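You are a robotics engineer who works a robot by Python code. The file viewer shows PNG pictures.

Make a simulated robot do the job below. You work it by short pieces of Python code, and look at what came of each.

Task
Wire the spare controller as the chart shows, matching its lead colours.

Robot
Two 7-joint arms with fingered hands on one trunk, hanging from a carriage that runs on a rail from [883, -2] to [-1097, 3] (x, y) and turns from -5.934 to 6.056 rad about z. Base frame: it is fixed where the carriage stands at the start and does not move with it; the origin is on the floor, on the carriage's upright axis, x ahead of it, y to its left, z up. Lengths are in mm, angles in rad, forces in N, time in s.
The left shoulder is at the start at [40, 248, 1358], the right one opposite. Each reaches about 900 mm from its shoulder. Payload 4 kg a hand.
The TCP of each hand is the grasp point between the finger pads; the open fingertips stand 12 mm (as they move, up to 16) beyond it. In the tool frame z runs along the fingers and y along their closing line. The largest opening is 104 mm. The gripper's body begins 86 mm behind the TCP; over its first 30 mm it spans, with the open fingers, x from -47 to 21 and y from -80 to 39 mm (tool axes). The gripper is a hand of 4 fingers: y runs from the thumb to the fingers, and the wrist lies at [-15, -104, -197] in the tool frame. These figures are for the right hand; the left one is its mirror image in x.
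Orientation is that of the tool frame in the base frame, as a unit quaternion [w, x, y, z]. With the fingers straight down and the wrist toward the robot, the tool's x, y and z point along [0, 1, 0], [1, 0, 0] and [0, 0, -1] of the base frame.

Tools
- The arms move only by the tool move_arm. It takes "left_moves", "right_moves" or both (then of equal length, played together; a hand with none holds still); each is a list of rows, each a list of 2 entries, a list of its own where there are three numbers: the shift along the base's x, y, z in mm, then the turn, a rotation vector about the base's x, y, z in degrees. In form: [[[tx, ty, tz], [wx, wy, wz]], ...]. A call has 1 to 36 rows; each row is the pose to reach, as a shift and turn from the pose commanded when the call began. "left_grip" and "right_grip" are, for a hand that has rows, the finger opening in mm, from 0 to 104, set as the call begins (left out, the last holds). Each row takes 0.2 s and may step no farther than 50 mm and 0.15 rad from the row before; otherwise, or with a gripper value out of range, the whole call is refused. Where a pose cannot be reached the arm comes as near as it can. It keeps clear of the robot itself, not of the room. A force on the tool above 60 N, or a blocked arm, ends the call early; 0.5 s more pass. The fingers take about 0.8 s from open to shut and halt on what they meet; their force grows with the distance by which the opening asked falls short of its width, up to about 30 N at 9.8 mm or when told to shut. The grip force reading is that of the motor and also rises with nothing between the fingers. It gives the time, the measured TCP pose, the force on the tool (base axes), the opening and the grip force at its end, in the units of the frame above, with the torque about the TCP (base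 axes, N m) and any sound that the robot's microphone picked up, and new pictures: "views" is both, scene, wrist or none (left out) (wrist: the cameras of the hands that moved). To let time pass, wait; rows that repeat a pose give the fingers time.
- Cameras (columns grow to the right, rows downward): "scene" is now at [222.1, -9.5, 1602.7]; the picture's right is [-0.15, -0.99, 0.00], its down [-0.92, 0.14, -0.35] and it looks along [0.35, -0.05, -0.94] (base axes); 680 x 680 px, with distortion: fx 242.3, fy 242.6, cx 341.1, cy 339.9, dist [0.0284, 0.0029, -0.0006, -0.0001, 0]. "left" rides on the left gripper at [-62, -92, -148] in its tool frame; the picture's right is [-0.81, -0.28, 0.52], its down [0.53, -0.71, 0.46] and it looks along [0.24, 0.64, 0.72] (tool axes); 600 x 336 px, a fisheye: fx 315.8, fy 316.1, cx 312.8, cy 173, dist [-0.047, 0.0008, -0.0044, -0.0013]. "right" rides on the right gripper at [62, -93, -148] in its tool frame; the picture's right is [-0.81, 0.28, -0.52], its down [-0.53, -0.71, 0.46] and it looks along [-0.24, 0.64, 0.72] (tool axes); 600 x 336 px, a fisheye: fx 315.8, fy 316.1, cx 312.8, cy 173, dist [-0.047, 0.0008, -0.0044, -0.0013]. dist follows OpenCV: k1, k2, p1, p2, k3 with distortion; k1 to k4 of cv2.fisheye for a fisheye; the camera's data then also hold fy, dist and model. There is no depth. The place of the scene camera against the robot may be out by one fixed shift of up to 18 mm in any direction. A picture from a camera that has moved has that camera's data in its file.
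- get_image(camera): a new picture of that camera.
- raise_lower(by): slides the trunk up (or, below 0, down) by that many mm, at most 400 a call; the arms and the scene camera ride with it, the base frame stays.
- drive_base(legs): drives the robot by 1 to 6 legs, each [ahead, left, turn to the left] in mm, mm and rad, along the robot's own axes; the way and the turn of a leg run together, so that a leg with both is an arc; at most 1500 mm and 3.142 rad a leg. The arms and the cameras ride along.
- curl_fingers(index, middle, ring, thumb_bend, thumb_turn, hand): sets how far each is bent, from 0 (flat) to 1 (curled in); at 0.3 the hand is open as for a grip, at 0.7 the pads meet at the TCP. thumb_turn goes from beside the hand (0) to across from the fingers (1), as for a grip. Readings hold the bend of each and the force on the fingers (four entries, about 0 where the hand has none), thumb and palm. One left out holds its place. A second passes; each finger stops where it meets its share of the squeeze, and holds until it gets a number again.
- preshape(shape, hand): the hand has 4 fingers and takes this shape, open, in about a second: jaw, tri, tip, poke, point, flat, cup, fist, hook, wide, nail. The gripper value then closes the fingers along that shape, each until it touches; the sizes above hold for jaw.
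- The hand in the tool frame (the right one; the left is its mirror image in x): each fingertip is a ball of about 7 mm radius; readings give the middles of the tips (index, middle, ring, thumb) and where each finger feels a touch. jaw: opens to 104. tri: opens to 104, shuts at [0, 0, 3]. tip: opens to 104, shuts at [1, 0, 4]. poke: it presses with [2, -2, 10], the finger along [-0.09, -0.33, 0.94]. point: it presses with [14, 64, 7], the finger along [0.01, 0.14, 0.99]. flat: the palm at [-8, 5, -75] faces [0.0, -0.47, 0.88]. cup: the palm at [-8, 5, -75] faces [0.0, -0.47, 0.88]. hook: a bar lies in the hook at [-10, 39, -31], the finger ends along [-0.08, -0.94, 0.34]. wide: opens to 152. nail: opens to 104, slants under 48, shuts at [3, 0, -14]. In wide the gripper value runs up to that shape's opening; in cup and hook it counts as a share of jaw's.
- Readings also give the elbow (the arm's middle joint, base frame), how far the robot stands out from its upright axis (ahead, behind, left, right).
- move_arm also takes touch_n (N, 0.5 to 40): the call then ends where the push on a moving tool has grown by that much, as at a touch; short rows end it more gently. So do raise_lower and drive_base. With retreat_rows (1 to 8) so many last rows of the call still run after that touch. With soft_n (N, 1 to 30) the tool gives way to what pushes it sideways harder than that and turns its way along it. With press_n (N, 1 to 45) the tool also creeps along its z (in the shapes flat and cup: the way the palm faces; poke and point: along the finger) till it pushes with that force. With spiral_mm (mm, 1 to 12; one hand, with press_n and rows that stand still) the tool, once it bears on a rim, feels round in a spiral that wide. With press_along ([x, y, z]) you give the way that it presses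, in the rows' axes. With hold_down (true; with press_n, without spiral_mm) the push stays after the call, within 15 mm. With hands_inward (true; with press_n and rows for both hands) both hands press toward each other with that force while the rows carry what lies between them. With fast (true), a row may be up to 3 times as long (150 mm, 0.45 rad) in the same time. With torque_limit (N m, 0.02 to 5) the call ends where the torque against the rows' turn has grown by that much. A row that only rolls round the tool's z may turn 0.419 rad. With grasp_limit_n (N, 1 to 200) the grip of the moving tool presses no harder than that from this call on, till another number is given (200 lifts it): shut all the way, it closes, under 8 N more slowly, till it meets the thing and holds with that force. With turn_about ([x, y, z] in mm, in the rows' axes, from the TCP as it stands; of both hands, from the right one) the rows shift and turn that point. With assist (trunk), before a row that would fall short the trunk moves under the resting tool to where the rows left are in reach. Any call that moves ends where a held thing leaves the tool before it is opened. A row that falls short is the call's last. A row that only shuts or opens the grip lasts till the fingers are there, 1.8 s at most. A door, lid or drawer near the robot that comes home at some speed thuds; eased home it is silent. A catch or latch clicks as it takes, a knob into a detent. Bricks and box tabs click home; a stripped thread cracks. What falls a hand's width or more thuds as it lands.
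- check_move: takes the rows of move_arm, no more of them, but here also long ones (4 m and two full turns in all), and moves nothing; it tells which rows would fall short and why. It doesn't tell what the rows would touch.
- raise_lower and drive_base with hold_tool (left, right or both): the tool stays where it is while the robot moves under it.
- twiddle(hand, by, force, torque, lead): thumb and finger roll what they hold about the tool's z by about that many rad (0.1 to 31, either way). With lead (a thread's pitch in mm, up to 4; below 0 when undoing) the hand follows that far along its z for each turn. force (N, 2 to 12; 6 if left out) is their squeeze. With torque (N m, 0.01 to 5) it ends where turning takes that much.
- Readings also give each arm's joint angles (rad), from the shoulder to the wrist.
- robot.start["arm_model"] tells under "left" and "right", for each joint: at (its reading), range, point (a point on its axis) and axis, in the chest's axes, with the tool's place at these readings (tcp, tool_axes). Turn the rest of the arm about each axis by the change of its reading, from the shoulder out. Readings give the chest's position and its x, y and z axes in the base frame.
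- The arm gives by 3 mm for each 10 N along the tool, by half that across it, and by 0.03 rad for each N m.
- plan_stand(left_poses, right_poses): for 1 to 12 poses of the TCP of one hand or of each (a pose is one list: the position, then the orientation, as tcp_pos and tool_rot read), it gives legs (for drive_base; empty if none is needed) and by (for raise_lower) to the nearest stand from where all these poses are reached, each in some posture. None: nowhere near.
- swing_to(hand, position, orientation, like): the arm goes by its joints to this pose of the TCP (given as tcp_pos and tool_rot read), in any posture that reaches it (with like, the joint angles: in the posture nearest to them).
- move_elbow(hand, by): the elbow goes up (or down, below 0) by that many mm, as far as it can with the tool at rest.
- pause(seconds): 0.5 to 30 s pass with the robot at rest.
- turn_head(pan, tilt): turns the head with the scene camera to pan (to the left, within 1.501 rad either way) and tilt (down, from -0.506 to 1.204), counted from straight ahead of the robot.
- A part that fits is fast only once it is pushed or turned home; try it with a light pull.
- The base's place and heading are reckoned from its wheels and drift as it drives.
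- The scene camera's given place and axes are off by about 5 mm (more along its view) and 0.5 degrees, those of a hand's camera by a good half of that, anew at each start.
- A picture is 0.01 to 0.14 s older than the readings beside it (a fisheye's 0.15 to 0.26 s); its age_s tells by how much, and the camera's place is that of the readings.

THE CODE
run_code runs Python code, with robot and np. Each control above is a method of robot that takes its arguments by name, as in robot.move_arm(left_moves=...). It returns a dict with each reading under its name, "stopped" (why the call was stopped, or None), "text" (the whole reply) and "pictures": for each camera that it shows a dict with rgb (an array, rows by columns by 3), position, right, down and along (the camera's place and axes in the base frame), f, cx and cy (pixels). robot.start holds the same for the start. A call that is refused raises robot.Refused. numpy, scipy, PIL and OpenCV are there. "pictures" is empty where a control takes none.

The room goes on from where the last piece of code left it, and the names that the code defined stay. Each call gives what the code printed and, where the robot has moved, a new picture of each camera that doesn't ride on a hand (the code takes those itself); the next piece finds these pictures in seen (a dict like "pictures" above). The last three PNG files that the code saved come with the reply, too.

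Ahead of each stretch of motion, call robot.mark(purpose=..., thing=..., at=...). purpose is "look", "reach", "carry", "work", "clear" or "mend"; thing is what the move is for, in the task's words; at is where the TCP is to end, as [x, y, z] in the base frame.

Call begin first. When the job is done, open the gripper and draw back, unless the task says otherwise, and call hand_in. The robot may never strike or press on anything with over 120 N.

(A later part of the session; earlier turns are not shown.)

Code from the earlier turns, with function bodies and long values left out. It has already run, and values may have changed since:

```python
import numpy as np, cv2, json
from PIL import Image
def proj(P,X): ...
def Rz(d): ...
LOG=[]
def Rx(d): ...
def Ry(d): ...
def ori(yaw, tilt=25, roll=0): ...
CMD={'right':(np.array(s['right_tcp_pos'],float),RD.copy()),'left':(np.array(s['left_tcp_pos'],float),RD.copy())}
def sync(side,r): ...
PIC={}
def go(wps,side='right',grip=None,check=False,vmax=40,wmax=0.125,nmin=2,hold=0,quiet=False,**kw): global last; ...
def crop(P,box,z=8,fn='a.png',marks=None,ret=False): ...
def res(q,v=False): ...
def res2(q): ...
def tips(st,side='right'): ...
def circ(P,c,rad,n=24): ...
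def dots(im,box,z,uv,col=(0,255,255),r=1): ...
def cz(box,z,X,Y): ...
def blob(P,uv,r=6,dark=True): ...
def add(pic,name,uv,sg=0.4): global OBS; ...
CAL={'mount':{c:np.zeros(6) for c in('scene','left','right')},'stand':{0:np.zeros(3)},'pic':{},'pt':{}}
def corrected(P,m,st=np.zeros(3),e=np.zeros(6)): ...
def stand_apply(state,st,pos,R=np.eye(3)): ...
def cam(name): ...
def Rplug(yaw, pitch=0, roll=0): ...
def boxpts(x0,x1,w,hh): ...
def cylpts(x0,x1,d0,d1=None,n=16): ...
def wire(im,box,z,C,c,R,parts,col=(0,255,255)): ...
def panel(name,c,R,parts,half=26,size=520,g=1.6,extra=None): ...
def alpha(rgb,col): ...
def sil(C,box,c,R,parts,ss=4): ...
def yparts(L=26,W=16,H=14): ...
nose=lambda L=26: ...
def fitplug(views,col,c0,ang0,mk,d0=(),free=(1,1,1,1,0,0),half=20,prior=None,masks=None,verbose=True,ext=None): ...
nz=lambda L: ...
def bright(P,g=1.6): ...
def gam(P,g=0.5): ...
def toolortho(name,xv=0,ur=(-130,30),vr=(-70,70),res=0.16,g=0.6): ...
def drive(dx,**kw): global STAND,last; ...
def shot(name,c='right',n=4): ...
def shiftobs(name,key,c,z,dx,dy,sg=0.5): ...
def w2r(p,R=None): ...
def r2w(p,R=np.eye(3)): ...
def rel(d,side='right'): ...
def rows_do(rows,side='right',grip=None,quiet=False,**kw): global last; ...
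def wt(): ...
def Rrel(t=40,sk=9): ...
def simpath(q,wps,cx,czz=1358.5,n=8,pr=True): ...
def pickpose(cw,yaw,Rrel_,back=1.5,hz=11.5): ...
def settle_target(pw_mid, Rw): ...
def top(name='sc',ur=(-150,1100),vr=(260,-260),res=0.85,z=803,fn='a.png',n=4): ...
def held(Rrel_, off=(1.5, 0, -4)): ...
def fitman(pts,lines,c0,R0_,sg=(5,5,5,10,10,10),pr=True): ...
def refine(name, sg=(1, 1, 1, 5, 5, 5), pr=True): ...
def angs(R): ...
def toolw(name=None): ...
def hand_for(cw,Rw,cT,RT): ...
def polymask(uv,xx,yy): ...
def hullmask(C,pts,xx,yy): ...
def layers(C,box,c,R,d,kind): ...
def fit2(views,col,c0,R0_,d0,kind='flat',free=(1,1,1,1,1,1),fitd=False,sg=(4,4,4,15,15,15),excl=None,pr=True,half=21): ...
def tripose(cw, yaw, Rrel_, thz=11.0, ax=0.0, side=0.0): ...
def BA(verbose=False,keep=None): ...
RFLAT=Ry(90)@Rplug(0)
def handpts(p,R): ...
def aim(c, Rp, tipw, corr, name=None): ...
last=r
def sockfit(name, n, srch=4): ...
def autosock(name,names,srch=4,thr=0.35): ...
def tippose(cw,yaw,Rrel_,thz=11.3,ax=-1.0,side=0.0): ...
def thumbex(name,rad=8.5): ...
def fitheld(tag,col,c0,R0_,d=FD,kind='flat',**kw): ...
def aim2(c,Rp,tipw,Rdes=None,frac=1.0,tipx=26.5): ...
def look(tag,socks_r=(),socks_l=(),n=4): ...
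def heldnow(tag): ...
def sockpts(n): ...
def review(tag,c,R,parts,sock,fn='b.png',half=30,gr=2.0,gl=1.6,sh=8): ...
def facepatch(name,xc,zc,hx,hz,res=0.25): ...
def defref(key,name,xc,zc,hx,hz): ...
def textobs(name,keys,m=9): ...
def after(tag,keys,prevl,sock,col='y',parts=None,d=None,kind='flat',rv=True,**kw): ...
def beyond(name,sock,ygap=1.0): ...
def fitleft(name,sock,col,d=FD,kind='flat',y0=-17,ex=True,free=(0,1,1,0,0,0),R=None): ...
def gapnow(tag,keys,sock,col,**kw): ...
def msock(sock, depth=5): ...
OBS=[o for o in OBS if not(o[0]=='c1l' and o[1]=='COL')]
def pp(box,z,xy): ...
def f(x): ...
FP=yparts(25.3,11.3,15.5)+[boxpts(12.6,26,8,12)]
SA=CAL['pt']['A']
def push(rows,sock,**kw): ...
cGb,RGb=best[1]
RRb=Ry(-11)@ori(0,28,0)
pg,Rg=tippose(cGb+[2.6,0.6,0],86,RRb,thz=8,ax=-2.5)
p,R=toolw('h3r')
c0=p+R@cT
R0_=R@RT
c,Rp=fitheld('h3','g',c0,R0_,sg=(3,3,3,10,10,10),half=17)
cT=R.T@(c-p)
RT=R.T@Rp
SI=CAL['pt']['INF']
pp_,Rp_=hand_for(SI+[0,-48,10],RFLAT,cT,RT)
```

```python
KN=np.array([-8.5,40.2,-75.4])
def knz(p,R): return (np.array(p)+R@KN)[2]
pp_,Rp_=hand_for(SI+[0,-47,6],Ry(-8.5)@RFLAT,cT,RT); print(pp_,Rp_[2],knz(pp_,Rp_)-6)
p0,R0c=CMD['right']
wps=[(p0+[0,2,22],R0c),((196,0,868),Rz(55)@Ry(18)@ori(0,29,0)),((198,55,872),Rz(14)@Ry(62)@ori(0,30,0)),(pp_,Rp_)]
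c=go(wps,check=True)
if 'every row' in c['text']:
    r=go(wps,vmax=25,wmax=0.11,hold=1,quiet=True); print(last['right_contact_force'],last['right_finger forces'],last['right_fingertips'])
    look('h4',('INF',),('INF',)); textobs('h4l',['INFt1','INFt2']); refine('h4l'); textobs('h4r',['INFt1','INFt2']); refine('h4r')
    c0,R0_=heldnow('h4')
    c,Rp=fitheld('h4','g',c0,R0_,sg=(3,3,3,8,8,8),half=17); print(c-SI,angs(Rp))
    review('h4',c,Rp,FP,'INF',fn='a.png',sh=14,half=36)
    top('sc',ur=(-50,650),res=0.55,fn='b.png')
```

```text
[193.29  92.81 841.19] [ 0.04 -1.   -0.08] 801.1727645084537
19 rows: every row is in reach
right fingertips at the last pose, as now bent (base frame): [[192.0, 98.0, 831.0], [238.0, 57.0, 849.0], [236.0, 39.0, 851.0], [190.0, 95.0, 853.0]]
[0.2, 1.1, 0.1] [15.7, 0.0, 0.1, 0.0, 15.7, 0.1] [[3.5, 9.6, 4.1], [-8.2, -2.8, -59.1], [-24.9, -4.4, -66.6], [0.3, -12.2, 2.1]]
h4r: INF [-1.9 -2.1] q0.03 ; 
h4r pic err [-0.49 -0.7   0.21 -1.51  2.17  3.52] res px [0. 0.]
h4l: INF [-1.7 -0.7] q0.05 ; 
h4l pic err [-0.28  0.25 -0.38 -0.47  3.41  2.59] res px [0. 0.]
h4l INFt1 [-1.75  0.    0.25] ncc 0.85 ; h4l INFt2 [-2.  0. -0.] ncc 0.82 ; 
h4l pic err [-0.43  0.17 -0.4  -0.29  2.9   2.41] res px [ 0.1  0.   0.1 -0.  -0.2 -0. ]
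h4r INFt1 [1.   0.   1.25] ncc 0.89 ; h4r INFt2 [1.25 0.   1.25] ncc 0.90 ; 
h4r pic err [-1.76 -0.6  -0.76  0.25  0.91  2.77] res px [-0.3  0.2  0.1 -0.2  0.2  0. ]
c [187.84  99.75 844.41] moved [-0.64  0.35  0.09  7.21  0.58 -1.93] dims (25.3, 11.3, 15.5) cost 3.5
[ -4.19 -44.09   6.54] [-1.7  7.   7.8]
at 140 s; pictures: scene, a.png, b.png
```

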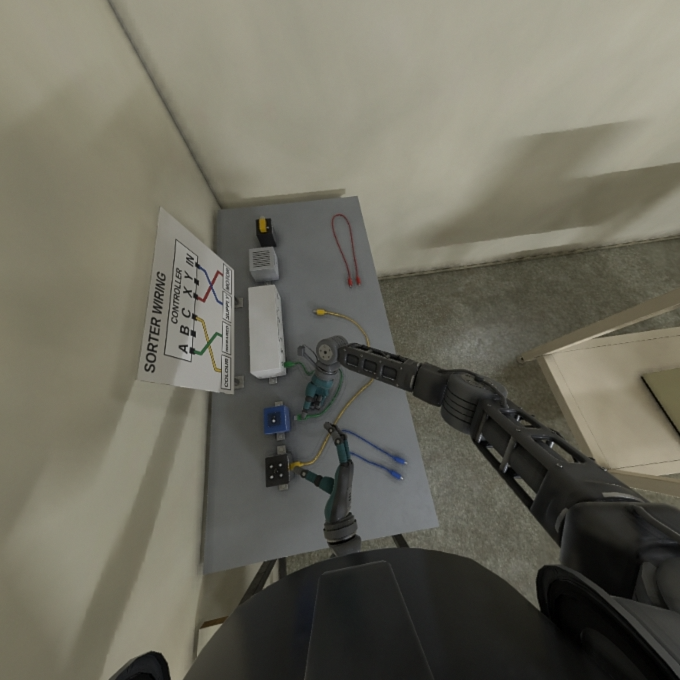

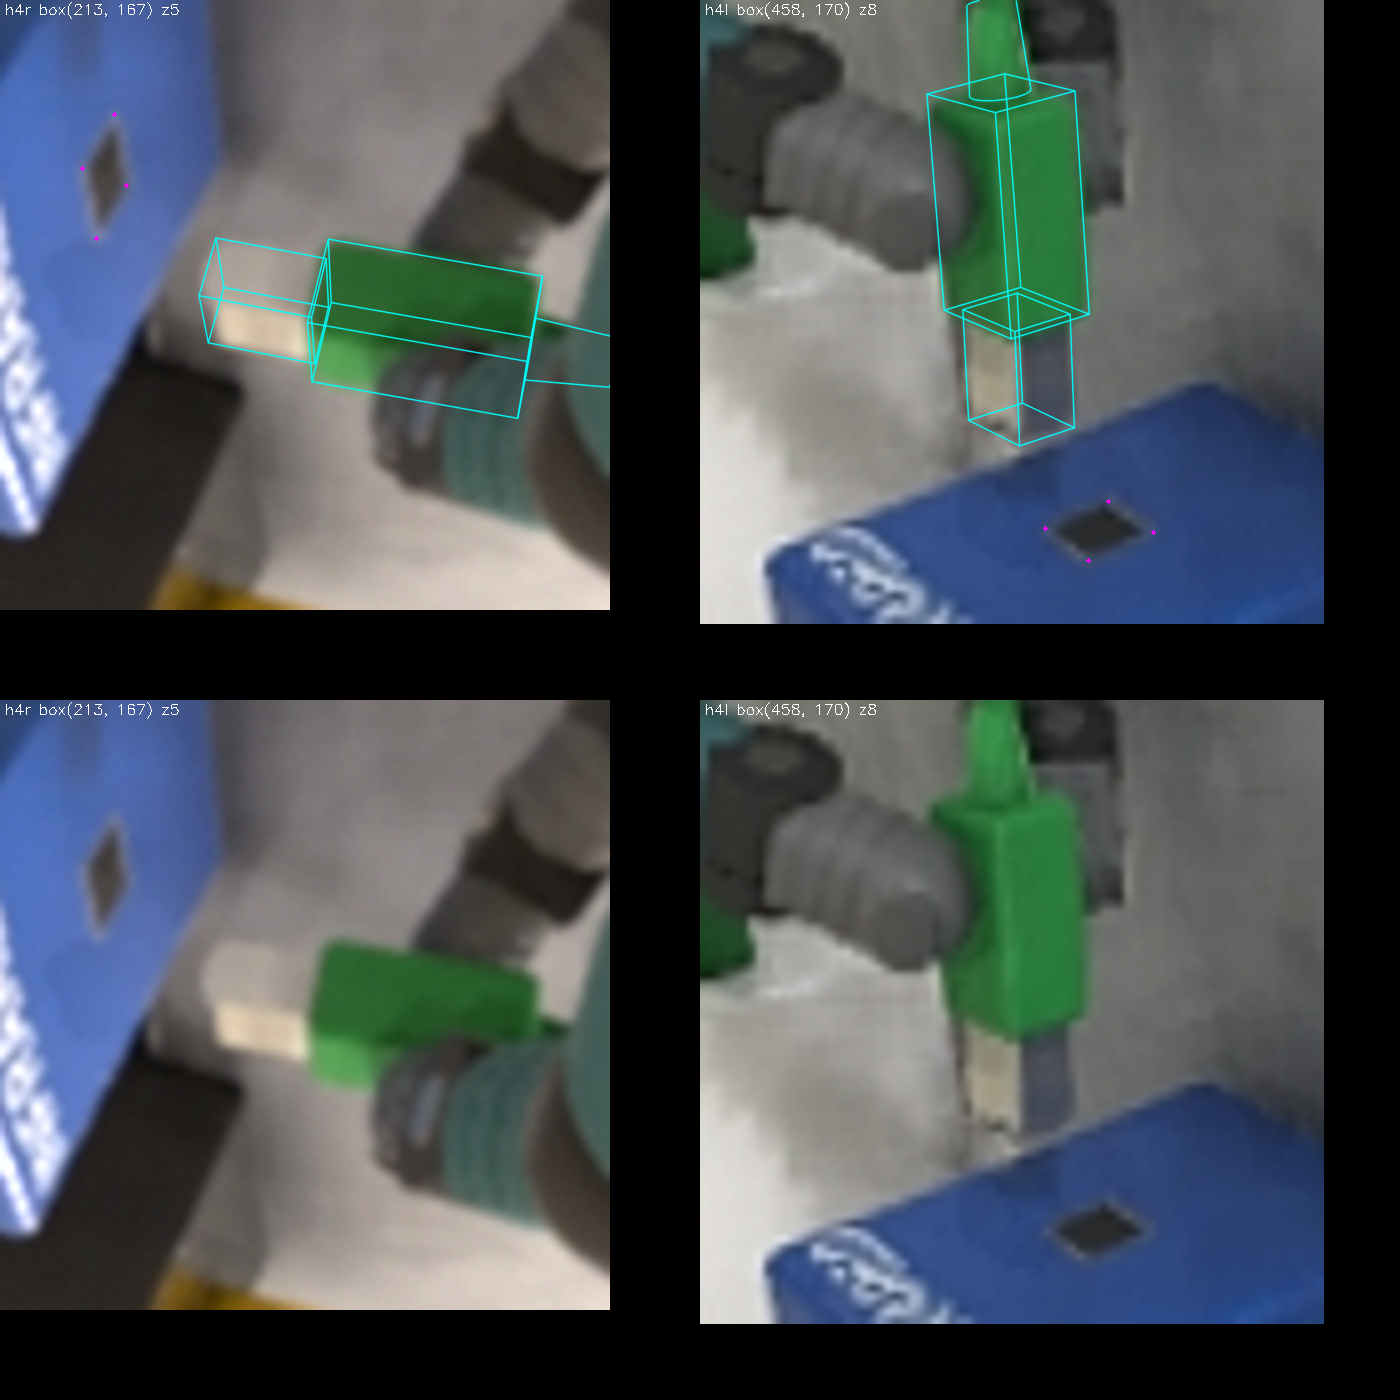

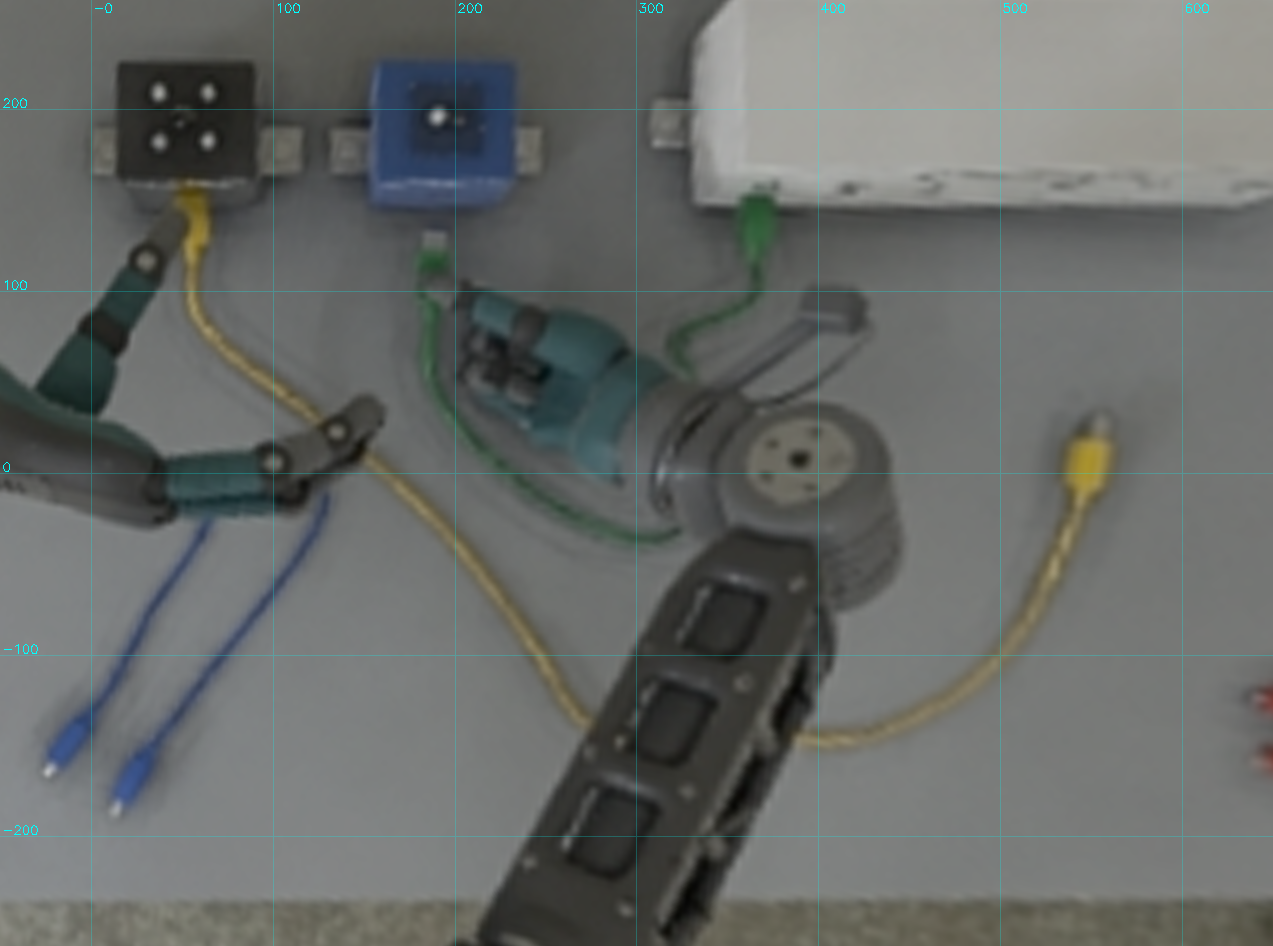

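```python
OBS=[o for o in OBS if not(o[0] in('h4r','h4l') and o[1]!='INF')]; refine('h4r'); refine('h4l')
for s_ in'rl':
    defref('I1'+s_,'h4'+s_,177,864,13,7); defref('I2'+s_,'h4'+s_,207,864,13,7)
c,Rp=fitheld('h4','g',c,Rp,sg=(3,3,3,8,8,8),half=17); print(c-SI,angs(Rp))
p,R=toolw('h4r'); cT=R.T@(c-p); RT=R.T@Rp; print(cT)
def best_roll(c,Rp,tipw,pitch=0,kmin=801.3,frac=1.0):
    for e in np.arange(0,15,0.25):
        t=aim2(c,Rp,tipw,Rx(pitch)@Ry(-e)@RFLAT,frac)
        if knz(*t)+(last['right_tcp_pos'][2]-CMD['right'][0][2])>=kmin: break
    print('roll left',e,'knuckle',round(knz(*t),1)); return t
t=best_roll(c,Rp,SI+[0,-3,0.2],pitch=0)
r=go([t],vmax=7,wmax=0.05,hold=1,quiet=True); print(last['right_contact_force'],last['right_finger forces'],last['right_fingertips'])
look('h5'); textobs('h5l',['I1l','I2l']); refine('h5l'); textobs('h5r',['I1r','I2r']); refine('h5r')
c0,R0_=heldnow('h5')
c,Rp=fitheld('h5','g',c0,R0_,sg=(2,2,2,5,5,5),half=17); print('tip',c+Rp[:,0]*26.5-SI,angs(Rp))
review('h5',c,Rp,FP,'INF',fn='a.png',sh=14,half=26)
```

```text
h4r pic err [-0.49 -0.7   0.21 -1.51  2.17  3.52] res px [0. 0.]
h4l pic err [-0.28  0.25 -0.38 -0.47  3.41  2.59] res px [0. 0.]
c [187.46  99.77 844.44] moved [-0.38  0.02  0.03  0.19  0.85  0.11] dims (25.3, 11.3, 15.5) cost 3.3
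[ -4.57 -44.07   6.57] [-1.7  7.2  6.9]
[ 1.42 -2.17  6.27]
roll left 2.0 knuckle 801.1
[-0.4, 0.5, 0.2] [16.1, 0.1, 0.1, 0.0, 16.0, 0.0] [[3.5, 9.6, 4.1], [-8.2, -2.8, -59.1], [-24.9, -4.4, -66.6], [0.3, -12.2, 2.1]]
h5l I1l [3.   0.   0.75] ncc 0.91 ; h5l I2l [3.25 0.   0.75] ncc 0.91 ; 
h5l pic err [-0.33  0.31 -0.45 -0.72  3.29  2.82] res px [ 0.1  0.  -0.  -0. ]
h5r I1r [ 0.   0.  -1.5] ncc 0.91 ; h5r I2r [-0.5   0.   -1.75] ncc 0.91 ; 
h5r pic err [-0.24  0.29  0.84  1.27  2.59  1.19] res px [ 0.1 -0.  -0.1  0. ]
c [191.8  114.49 837.7 ] moved [ 0.57 -0.02  0.32  1.27 -2.44  0.53] dims (25.3, 11.3, 15.5) cost 3.0
tip [-0.47 -2.86  0.42] [0.5 1.3 4.3]
at 141 s; pictures: scene, a.png
```

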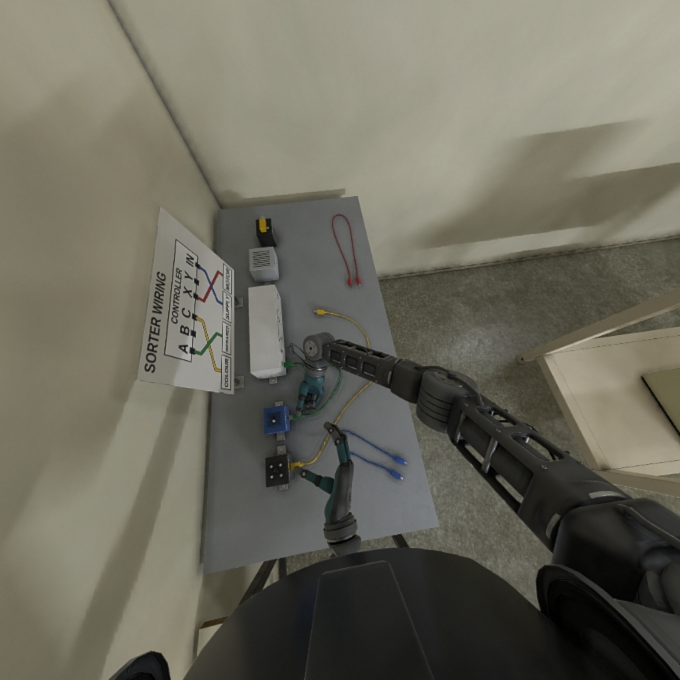

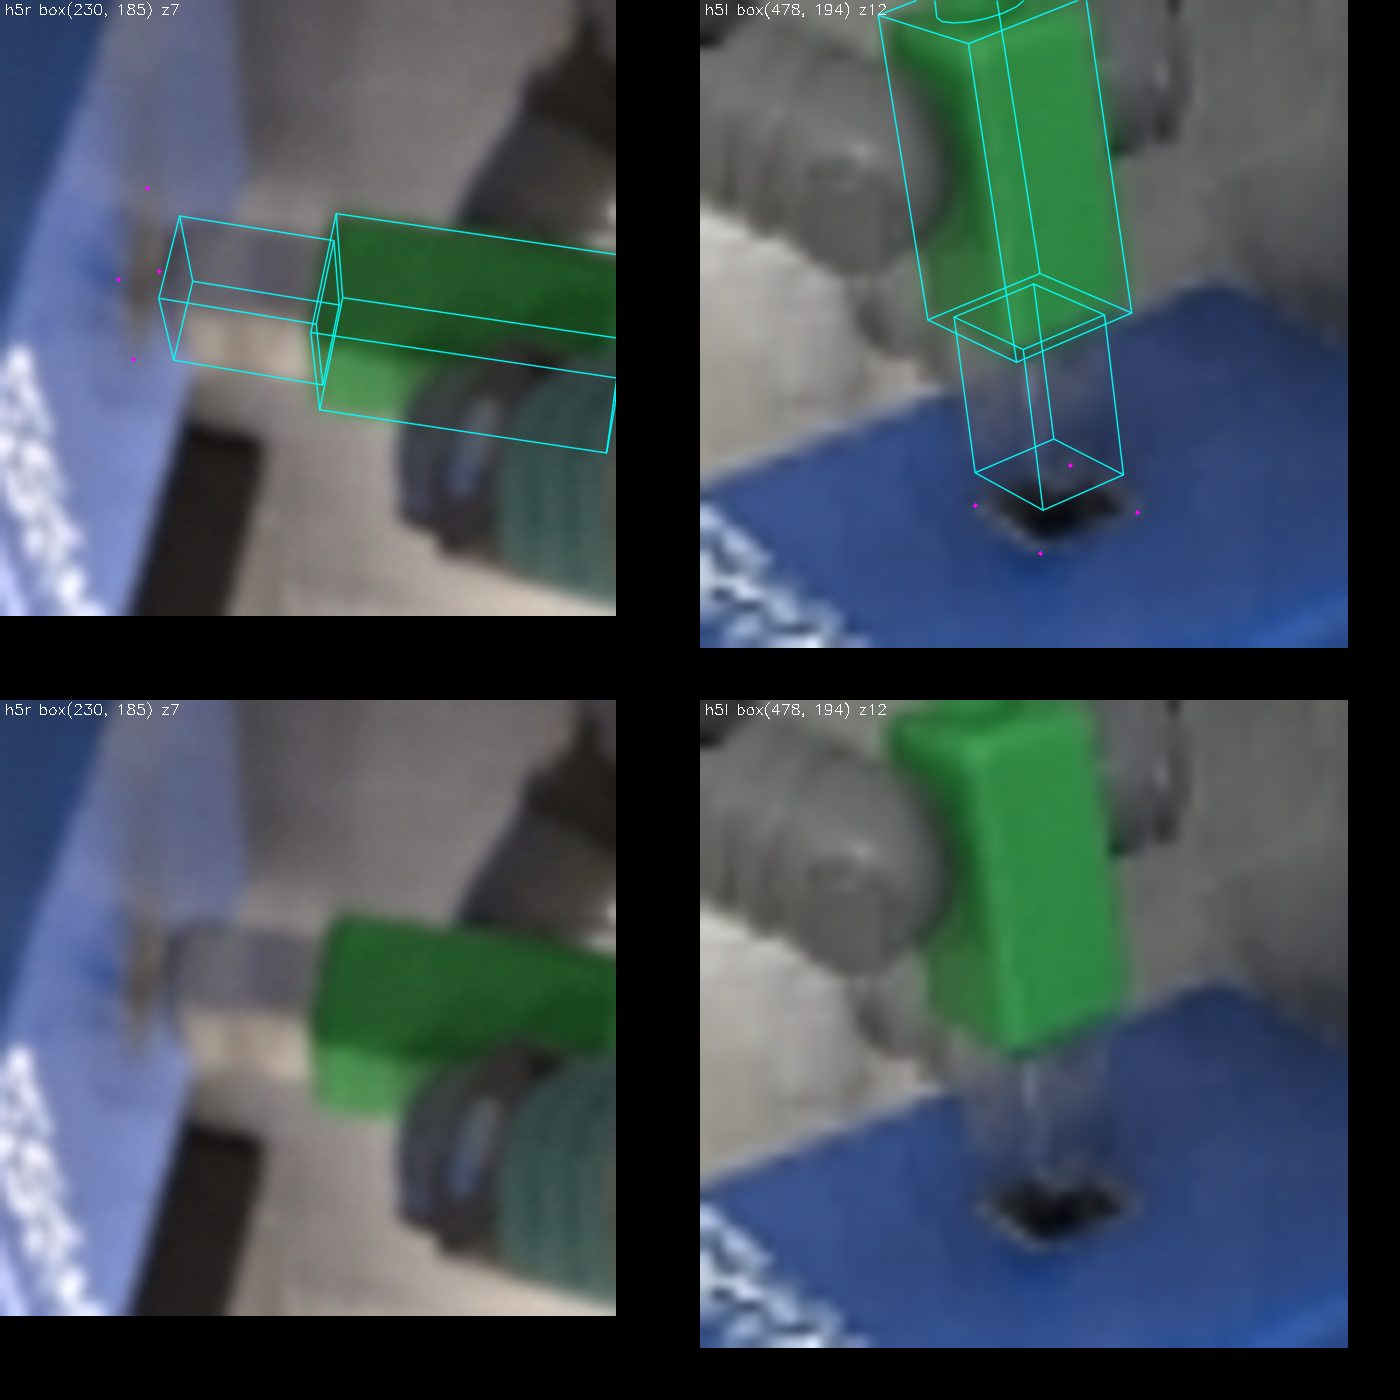

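```python
robot.mark(purpose='work',thing='green lead, push plug into INFRARED',at=[197,124,837])
push([(0.4,2,-0.2),(0.4,4.5,-0.2),(0.4,7,-0.2),(0.4,9,-0.2),(0.4,11,-0.1)],'INF',touch_n=5)
c,Rp=gapnow('h6',['I1l','I2l'],'INF','g',y0=-19)
textobs('h6r',['I1r','I2r']); refine('h6r',pr=False)
Image.fromarray(np.hstack([panel('h6r',SI+[0,-10,0],Rp,None,half=26,size=700,g=1.6),panel('h6l',SI+[0,-10,0],Rp,None,half=26,size=700,g=1.6)])).save('a.png')
```

```text
stopped stopped in row 5 (right hand): the force on the tool changed by as much as was asked; the commanded pose now lies on the row's line, as far along as the tool got | heard None | tcp [199.1, 111.5, 833.7] cmd [199.1 111.5 833.7] F [-0.4, -3.0, 1.1] None fing [15.1, 0.1, 0.0, 0.1, 15.7, 0.1] [4.4, 9.9, 3.6] [2.3, -11.3, 1.6]
F on plug [ 0.4  3.  -1.1] M about nose [33.  8. 30.]
h6l I1l [-2.25  0.    0.5 ] ncc 0.70 ; h6l I2l [-9.   0.   0.5] ncc 0.68 REJ; 
h6l centre-socket [  0.   -26.29  -0.63] [  0.9 -21.3  -4.3] gap 13.3
h6r I1r [6.5 0.  1. ] ncc 0.89 ; h6r I2r [4.  0.  0.5] ncc 0.89 ;
at 144 s; pictures: scene, a.png
```

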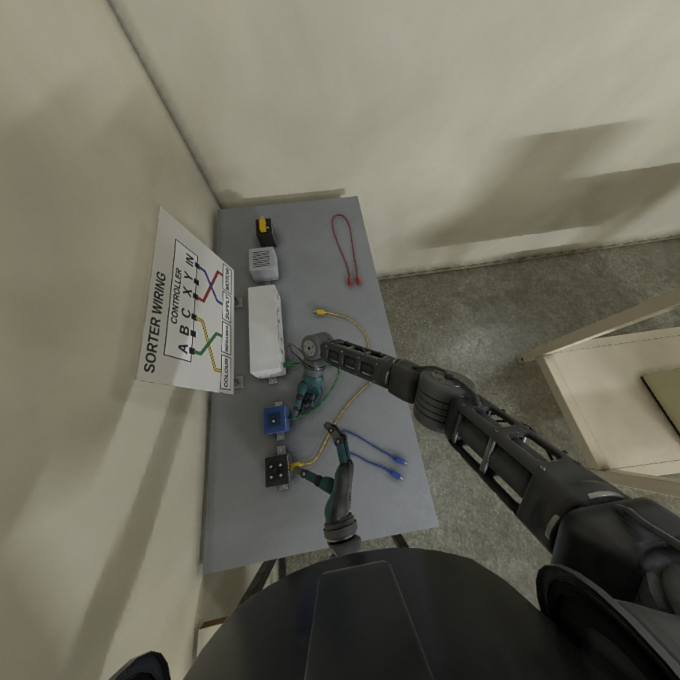

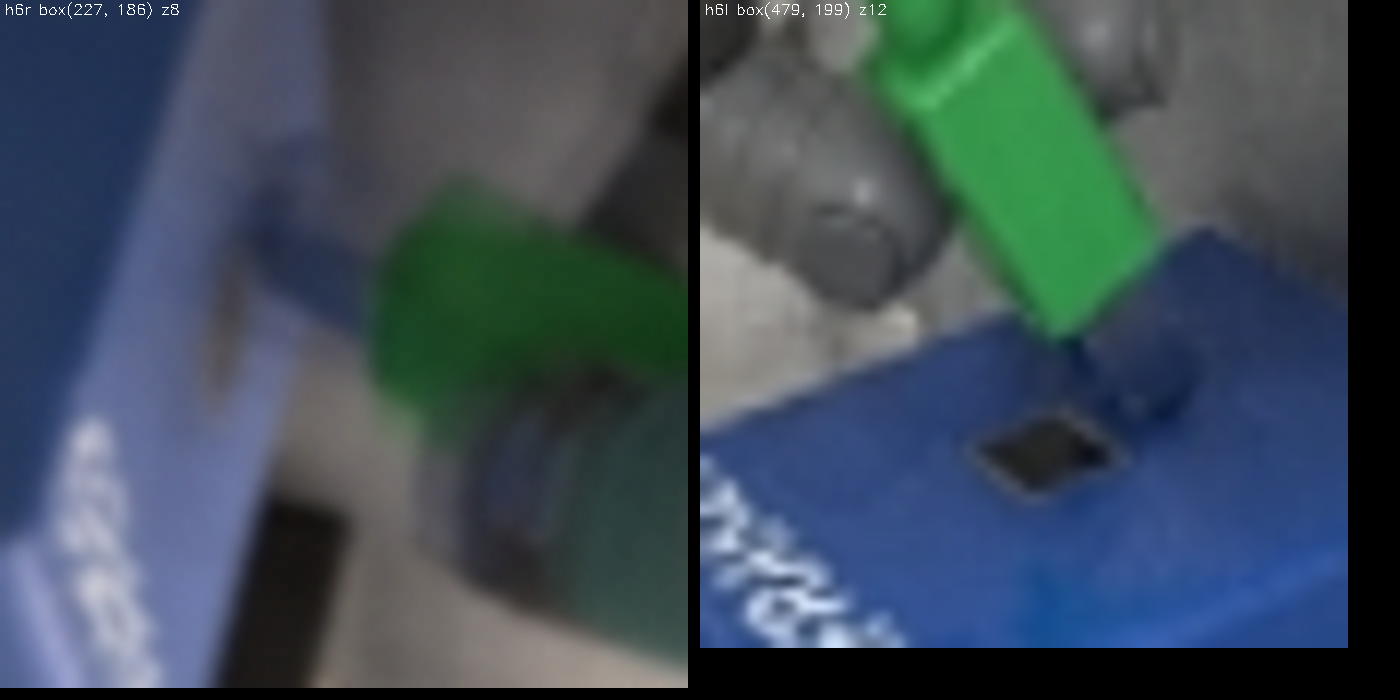

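```python
print([ (r['time'],r['right_tcp_pos']) for r in LOG[-4:]])
print(list(PIC.keys()))
def cr(n,u,v,h,z=16,g=1.4):
    im=crop(bright(cam(n),g),(int(u)-h,int(v)-h,int(u)+h,int(v)+h),z,ret=True); cv2.putText(im,n,(4,14),0,0.5,(255,255,0),1); return im
t1=[cr('g4l',357,163,12),cr('h2l',487,31,12),cr('h3l',485,29,12),cr('g5l',468,34,12)]
t2=[cr('h4l',*proj(cam('h4l'),SI)[0],12,g=2),cr('h6l',*proj(cam('h6l'),SI)[0],12,g=2),cr('g7l',*proj(cam('g7l'),SA)[0],12,g=1.2),cr('h4r',*proj(cam('h4r'),SI)[0],12,g=2)]
Image.fromarray(np.vstack([np.hstack(t1),np.hstack(t2)])).save('a.png')
```

```text
[(134.8, [192.9, -41.7, 817.1]), (139.9, [193.9, 93.4, 841.4]), (141.4, [196.8, 108.5, 834.4]), (142.9, [199.1, 111.5, 833.7])]
['y1a', 'l1', 's1', 'l2', 'y1b', 'S0', 'L0', 'R0', 'y1c', 'l3', 'y1d', 'l4', 'y1e', 'l5', 'y1f', 'l6', 'y1g', 'l7', 'y2a', 'l8', 'y2b', 'l9', 'y2c', 'l10', 'y2d', 'l11', 's2', 'y2e', 'l12', 'y2f', 'l13', 'y2g', 'l14', 'y2h', 'l15', 'y2i', 'l16', 'a1r', 'a1l', 'a2r', 'a2l', 'a3r', 'a3l', 's3', 'a4r', 'a4l', 'a5r', 'a5l', 'a6r', 'a6l', 'a7r', 'a7l', 'a8r', 'a8l', 'a9r', 'a9l', 'a10r', 'a10l', 'a11l', 'a12r', 'a12l', 'a13r', 'a13l', 'a14r', 'a14l', 'a15r', 'a15l', 'a16r', 'a16l', 'a17r', 'a17l', 's4', 'sc', 'c1r', 'c1l', 'g0r', 'g0l', 'g1r', 'g1l', 'g2r', 'g2l', 'g3r', 'g3l', 'g4r', 'g4l', 'g5r', 'g5l', 'g6r', 'g6l', 'g7r', 'g7l', 'g8r', 'g8l', 'g9r', 'g9l', 'g10r', 'g10l', 'g11r', 'g11l', 'g12r', 'g12l', 'h0r', 'h0l', 'h1r', 'h1l', 'h2r', 'h2l', 'h3r', 'h3l', 'h4r', 'h4l', 'h5r', 'h5l', 'h6r', 'h6l']
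at 144 s; pictures: a.png
```

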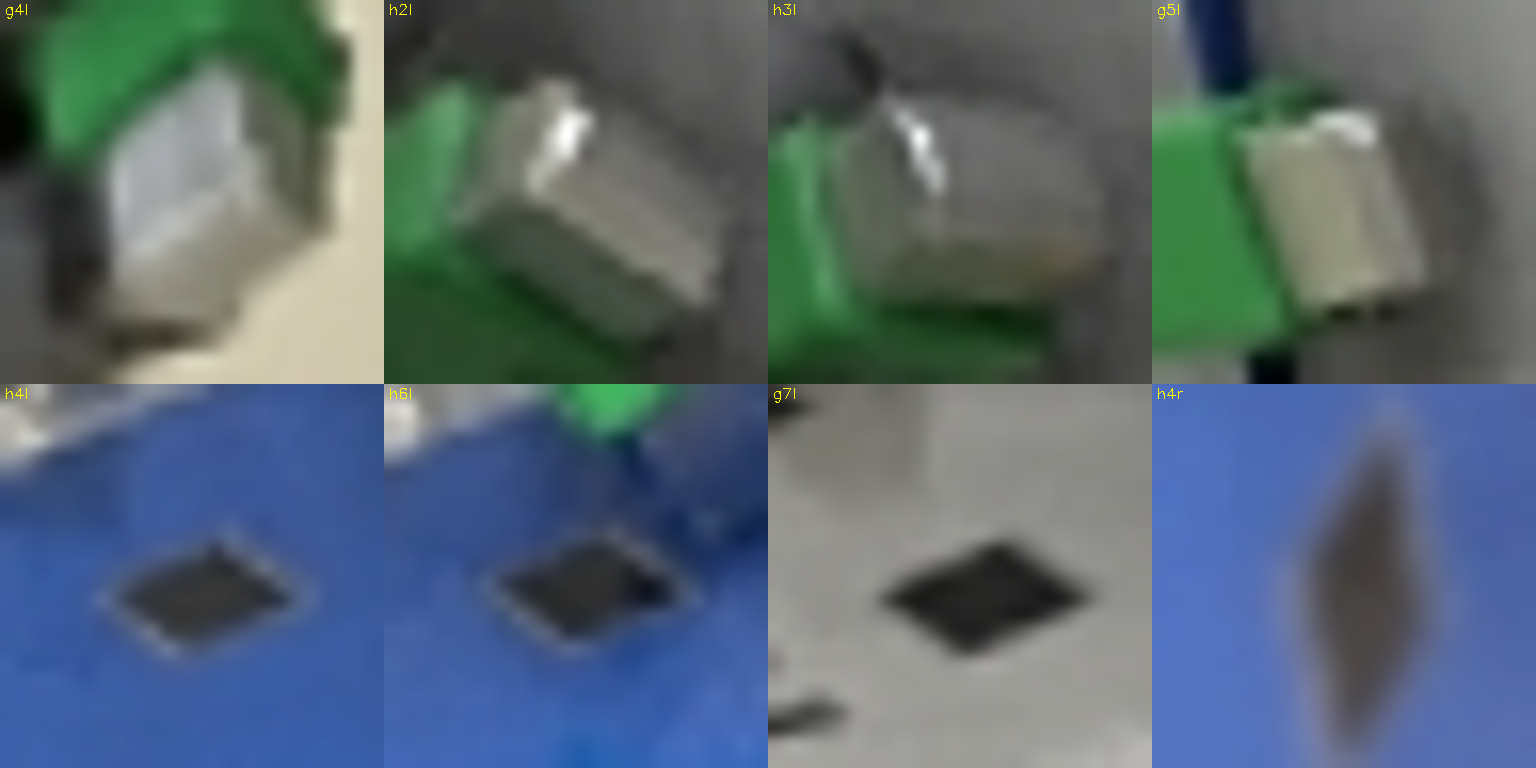

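```python
robot.mark(purpose='mend',thing='green lead, second plug missed INFRARED',at=[198,103,836])
push([(-0.5,-4,1),(-1,-8,2),(-1,-8,2)],'INF')
look('h7',('INF',),('INF',)); textobs('h7l',['I1l','I2l']); refine('h7l'); textobs('h7r',['I1r','I2r']); refine('h7r')
c0,R0_=heldnow('h7')
c,Rp=fitheld('h7','g',c0,Rz(-8)@Rx(-18)@R0_,sg=(4,4,4,20,20,20),half=17); print('tip',c+Rp[:,0]*26.5-SI,angs(Rp))
p,R=toolw('h7r'); print(R.T@(c-p),R.T@Rp)
review('h7',c,Rp,FP,'INF',fn='a.png',sh=8,half=30)
```

```text
stopped None | heard None | tcp [196.9, 105.4, 837.7] cmd [198.1 103.5 835.7] F [-0.4, 0.3, -0.1] None fing [16.5, 0.0, 0.0, 0.0, 16.5, 0.0] [1.3, 10.2, 4.6] [4.5, -11.7, 2.0]
F on plug [ 0.4 -0.3  0.1] M about nose [-34.   9.   5.]
h7r: INF [-0.4  0.1] q0.16 ; 
h7r pic err [ 0.   -0.11 -0.05 -0.31 -0.2   0.44] res px [ 0. -0.]
h7l: INF [0.1 0.7] q0.09 ; 
h7l pic err [ 0.08 -0.18 -0.02 -0.55 -0.1  -1.46] res px [-0. -0.]
h7l I1l [-0.5  0.  -0. ] ncc 0.96 ; h7l I2l [-0.5  0.  -0. ] ncc 0.97 ; 
h7l pic err [ 0.07 -0.29  0.05  0.45  0.23 -1.93] res px [ 0.1  0.1 -0.1 -0.1 -0.  -0. ]
h7r I1r [ 2.75  0.   -0.5 ] ncc 0.91 ; h7r I2r [ 1.75  0.   -0.75] ncc 0.92 ; 
h7r pic err [ 0.79 -0.71  1.76  3.19 -1.31  2.69] res px [-0.1 -1.9  0.1  0.3 -0.   0.3]
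c [192.79 112.66 838.19] moved [ 1.2   1.01 -1.18 -1.48  4.69  4.17] dims (25.3, 11.3, 15.5) cost 7.9
tip [ 1.74 -6.25 -8.61] [ -2.2 -19.7  -2.5]
[ 2.99 -1.12  5.76] [[ 0.88  0.22  0.42]
 [ 0.21 -0.98  0.06]
 [ 0.43  0.04 -0.9 ]]
at 145 s; pictures: scene, a.png
```

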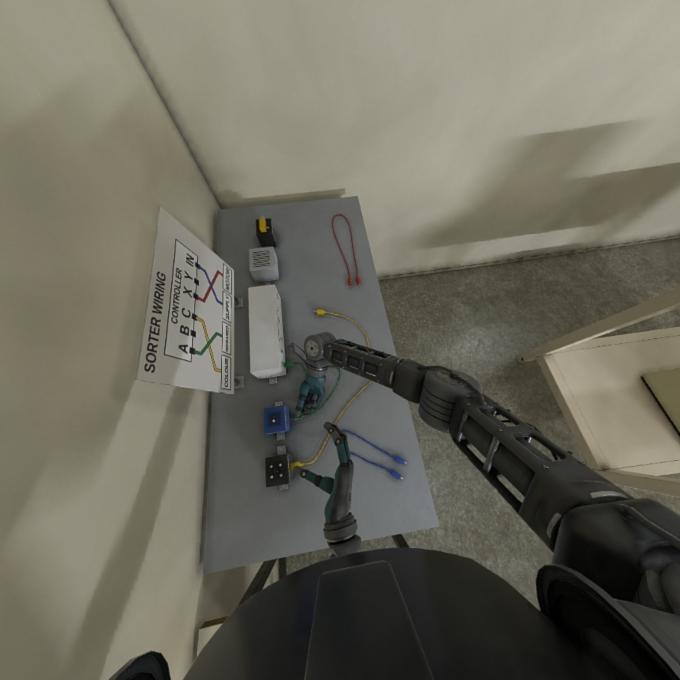

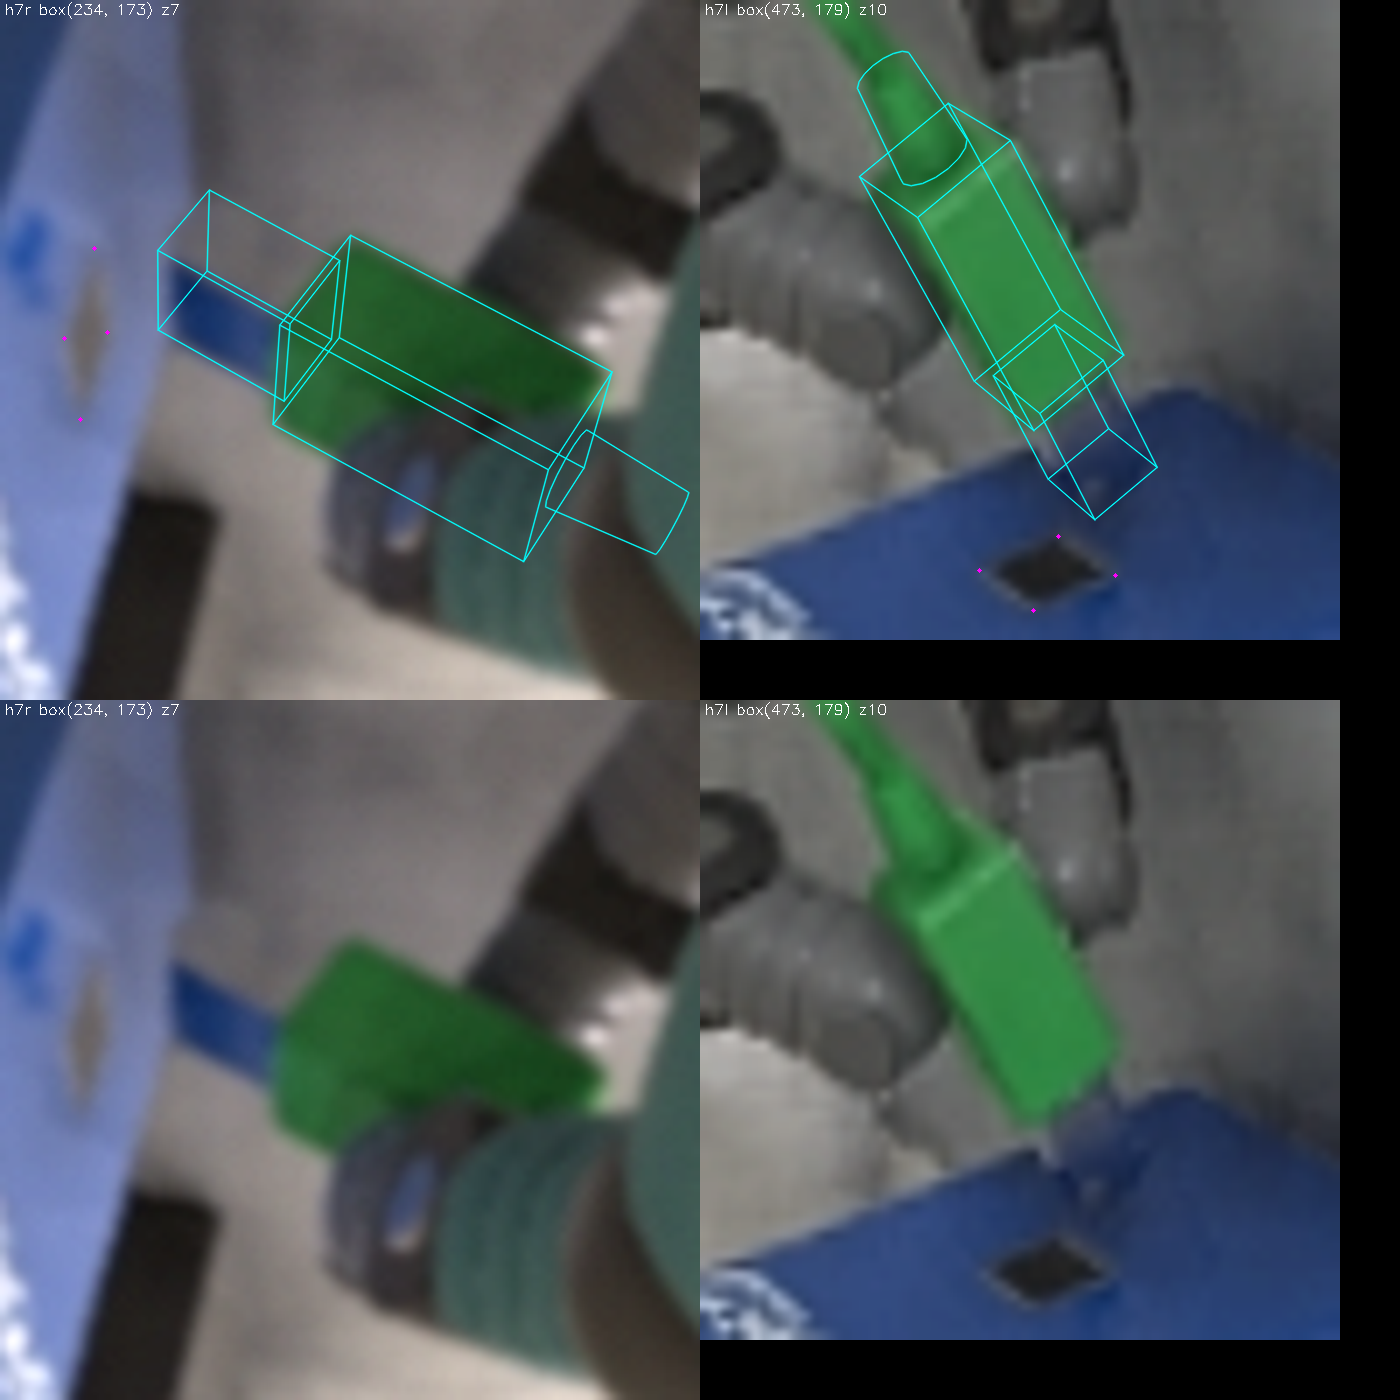

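```python
r=rows_do([[(0,-1,1),(0,0,0)],[(0,-2,2),(0,0,0)],[(0,-2,2),(0,0,0)]],grip=6.4,quiet=True)
print(last['right_grip_width'],last['right_finger forces'],last['right_fingertips'])
look('h8',('INF',),('INF',))
c,Rp=fitheld('h8','g',c+[0,-2,2],Rx(8)@Rp,sg=(4,4,4,20,20,20),half=17); print('tip',c+Rp[:,0]*26.5-SI,angs(Rp))
Image.fromarray(np.hstack([panel(n,c,Rp,FP,half=30,size=700,g=1.7) for n in('h8r','h8l')])).save('a.png')
```

```text
8.5 [9.8, 0.0, 0.0, 0.0, 9.8, 0.0] [[1.2, 9.1, 3.7], [-8.2, -2.8, -59.1], [-24.9, -4.4, -66.6], [-0.1, -13.2, 3.1]]
h8r: INF [1.3 0. ] q0.28 ; 
h8r pic err [ 0.05  0.38  0.1   1.04  0.29 -1.59] res px [-0. -0.]
h8l: INF [0.2 0.8] q0.10 ; 
h8l pic err [ 0.1  -0.2   0.   -0.54 -0.28 -1.65] res px [-0. -0.]
c [191.52 108.59 841.63] moved [-1.27 -2.07  1.43  7.34 -6.67  4.26] dims (25.3, 11.3, 15.5) cost 2.7
tip [-1.05 -8.83  1.77] [ 1.2 -4.3  3.7]
at 146 s; pictures: scene, a.png
```

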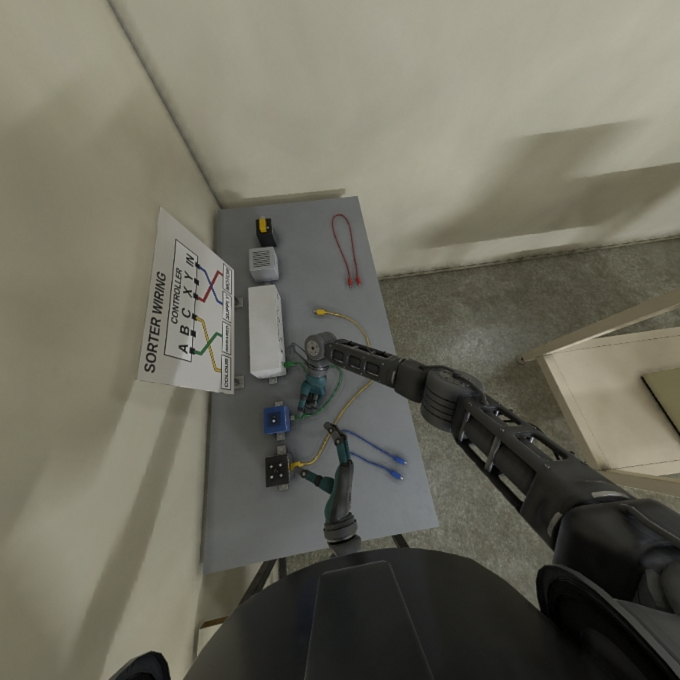

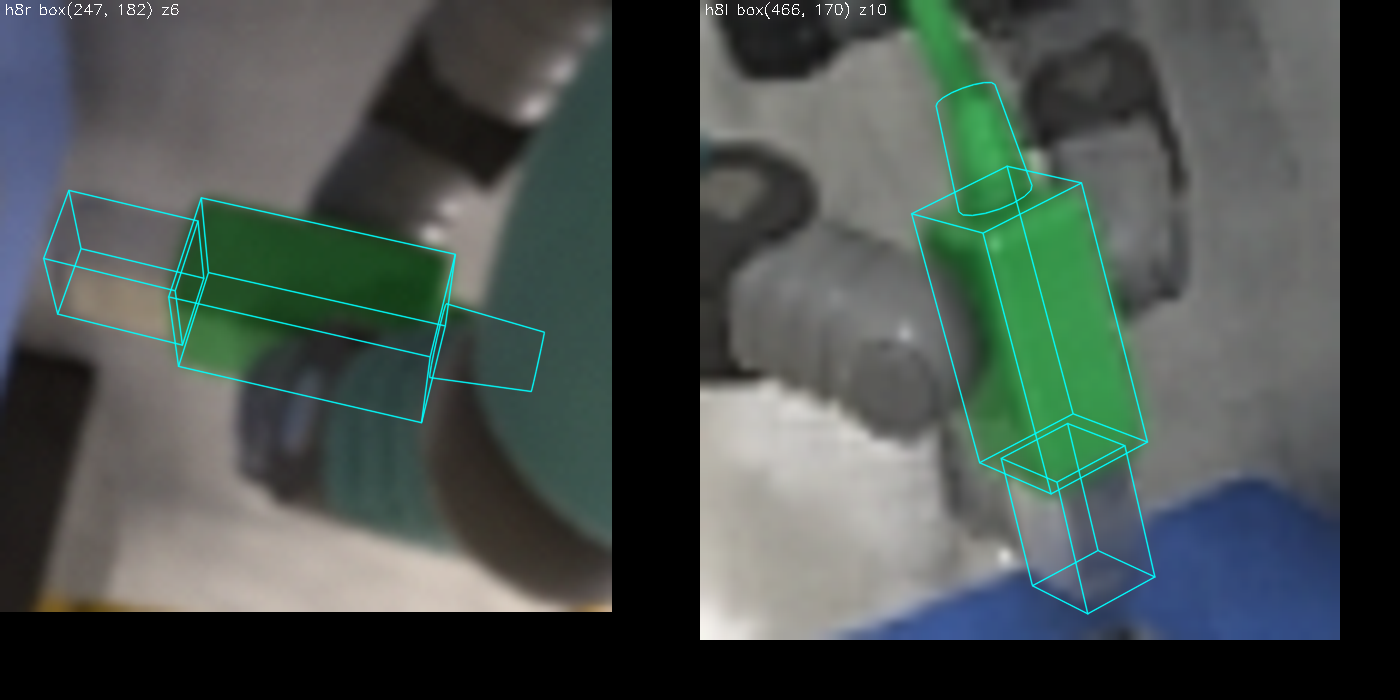

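```python
textobs('h8l',['I1l','I2l']); refine('h8l'); OBS=[o for o in OBS if not(o[0]=='h8r')]; textobs('h8r',['I1r','I2r']); refine('h8r')
c,Rp=fitheld('h8','g',c,Rp,sg=(3,3,3,8,8,8),half=17); print('tip',c+Rp[:,0]*26.5-SI,angs(Rp))
p,R=toolw('h8r'); cT=R.T@(c-p); RT=R.T@Rp
print(last['right_tcp_pos'],CMD['right'][0])
t=best_roll(c,Rp,SI+[0,-2.2,0.8],pitch=-3.5,kmin=801.0)
r=go([t],vmax=4,wmax=0.03,hold=1,quiet=True); print(last['right_tcp_pos'],last['right_contact_force'],last['right_finger forces'],last['right_fingertips'])
look('h9'); textobs('h9l',['I1l','I2l']); refine('h9l'); textobs('h9r',['I1r','I2r']); refine('h9r')
c0,R0_=heldnow('h9')
c,Rp=fitheld('h9','g',c0,R0_,sg=(2,2,2,5,5,5),half=17); print('tip',c+Rp[:,0]*26.5-SI,angs(Rp))
review('h9',c,Rp,FP,'INF',fn='a.png',sh=18,half=19)
```

```text
h8l I1l [-0.25  0.   -0.  ] ncc 0.98 ; h8l I2l [-0.25  0.   -0.  ] ncc 0.98 ; 
h8l pic err [ 0.09 -0.26  0.04 -0.04 -0.11 -1.89] res px [ 0.  0. -0. -0. -0. -0.]
h8r I1r [ 3.25  0.   -0.  ] ncc 0.91 ; h8r I2r [ 1.75  0.   -0.5 ] ncc 0.92 ; 
h8r pic err [-0.12  0.39  0.86  1.61  2.46  2.09] res px [ 0.2  0.  -0.2  0. ]
c [190.19 108.19 842.16] moved [-1.33 -0.4   0.53  0.37  0.58  0.05] dims (25.3, 11.3, 15.5) cost 2.8
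tip [-2.43 -9.22  2.48] [ 1.3 -3.9  3.1]
[197.0, 102.7, 838.5] [198.1 101.5 837.7]
roll left 1.75 knuckle 800.5
[199.1, 109.5, 836.6] [0.5, 0.4, -0.5] [7.7, 0.0, 0.0, 0.0, 7.7, 0.0] [[0.3, 10.0, 3.8], [-8.2, -2.8, -59.1], [-24.9, -4.4, -66.6], [1.0, -12.7, 2.9]]
h9l I1l [-1.75  0.    0.5 ] ncc 0.95 ; h9l I2l [-2.   0.   0.5] ncc 0.95 ; 
h9l pic err [ 0.1  -0.22 -0.02 -0.51 -0.23 -1.7 ] res px [ 0. -0. -0.  0.]
h9r I1r [ 3.75  0.   -0.  ] ncc 0.91 ; h9r I2r [ 3.25  0.   -0.25] ncc 0.92 ; 
h9r pic err [-0.88 -0.33  0.92  0.32  1.2   1.87] res px [ 0.  -0.2 -0.   0.2]
c [192.54 115.64 839.89] moved [-0.94  0.18 -0.74 -1.46  2.54 -0.91] dims (25.3, 11.3, 15.5) cost 3.0
tip [ 0.84 -1.81 -0.39] [-0.7 -5.2 -0.6]
at 147 s; pictures: scene, a.png
```

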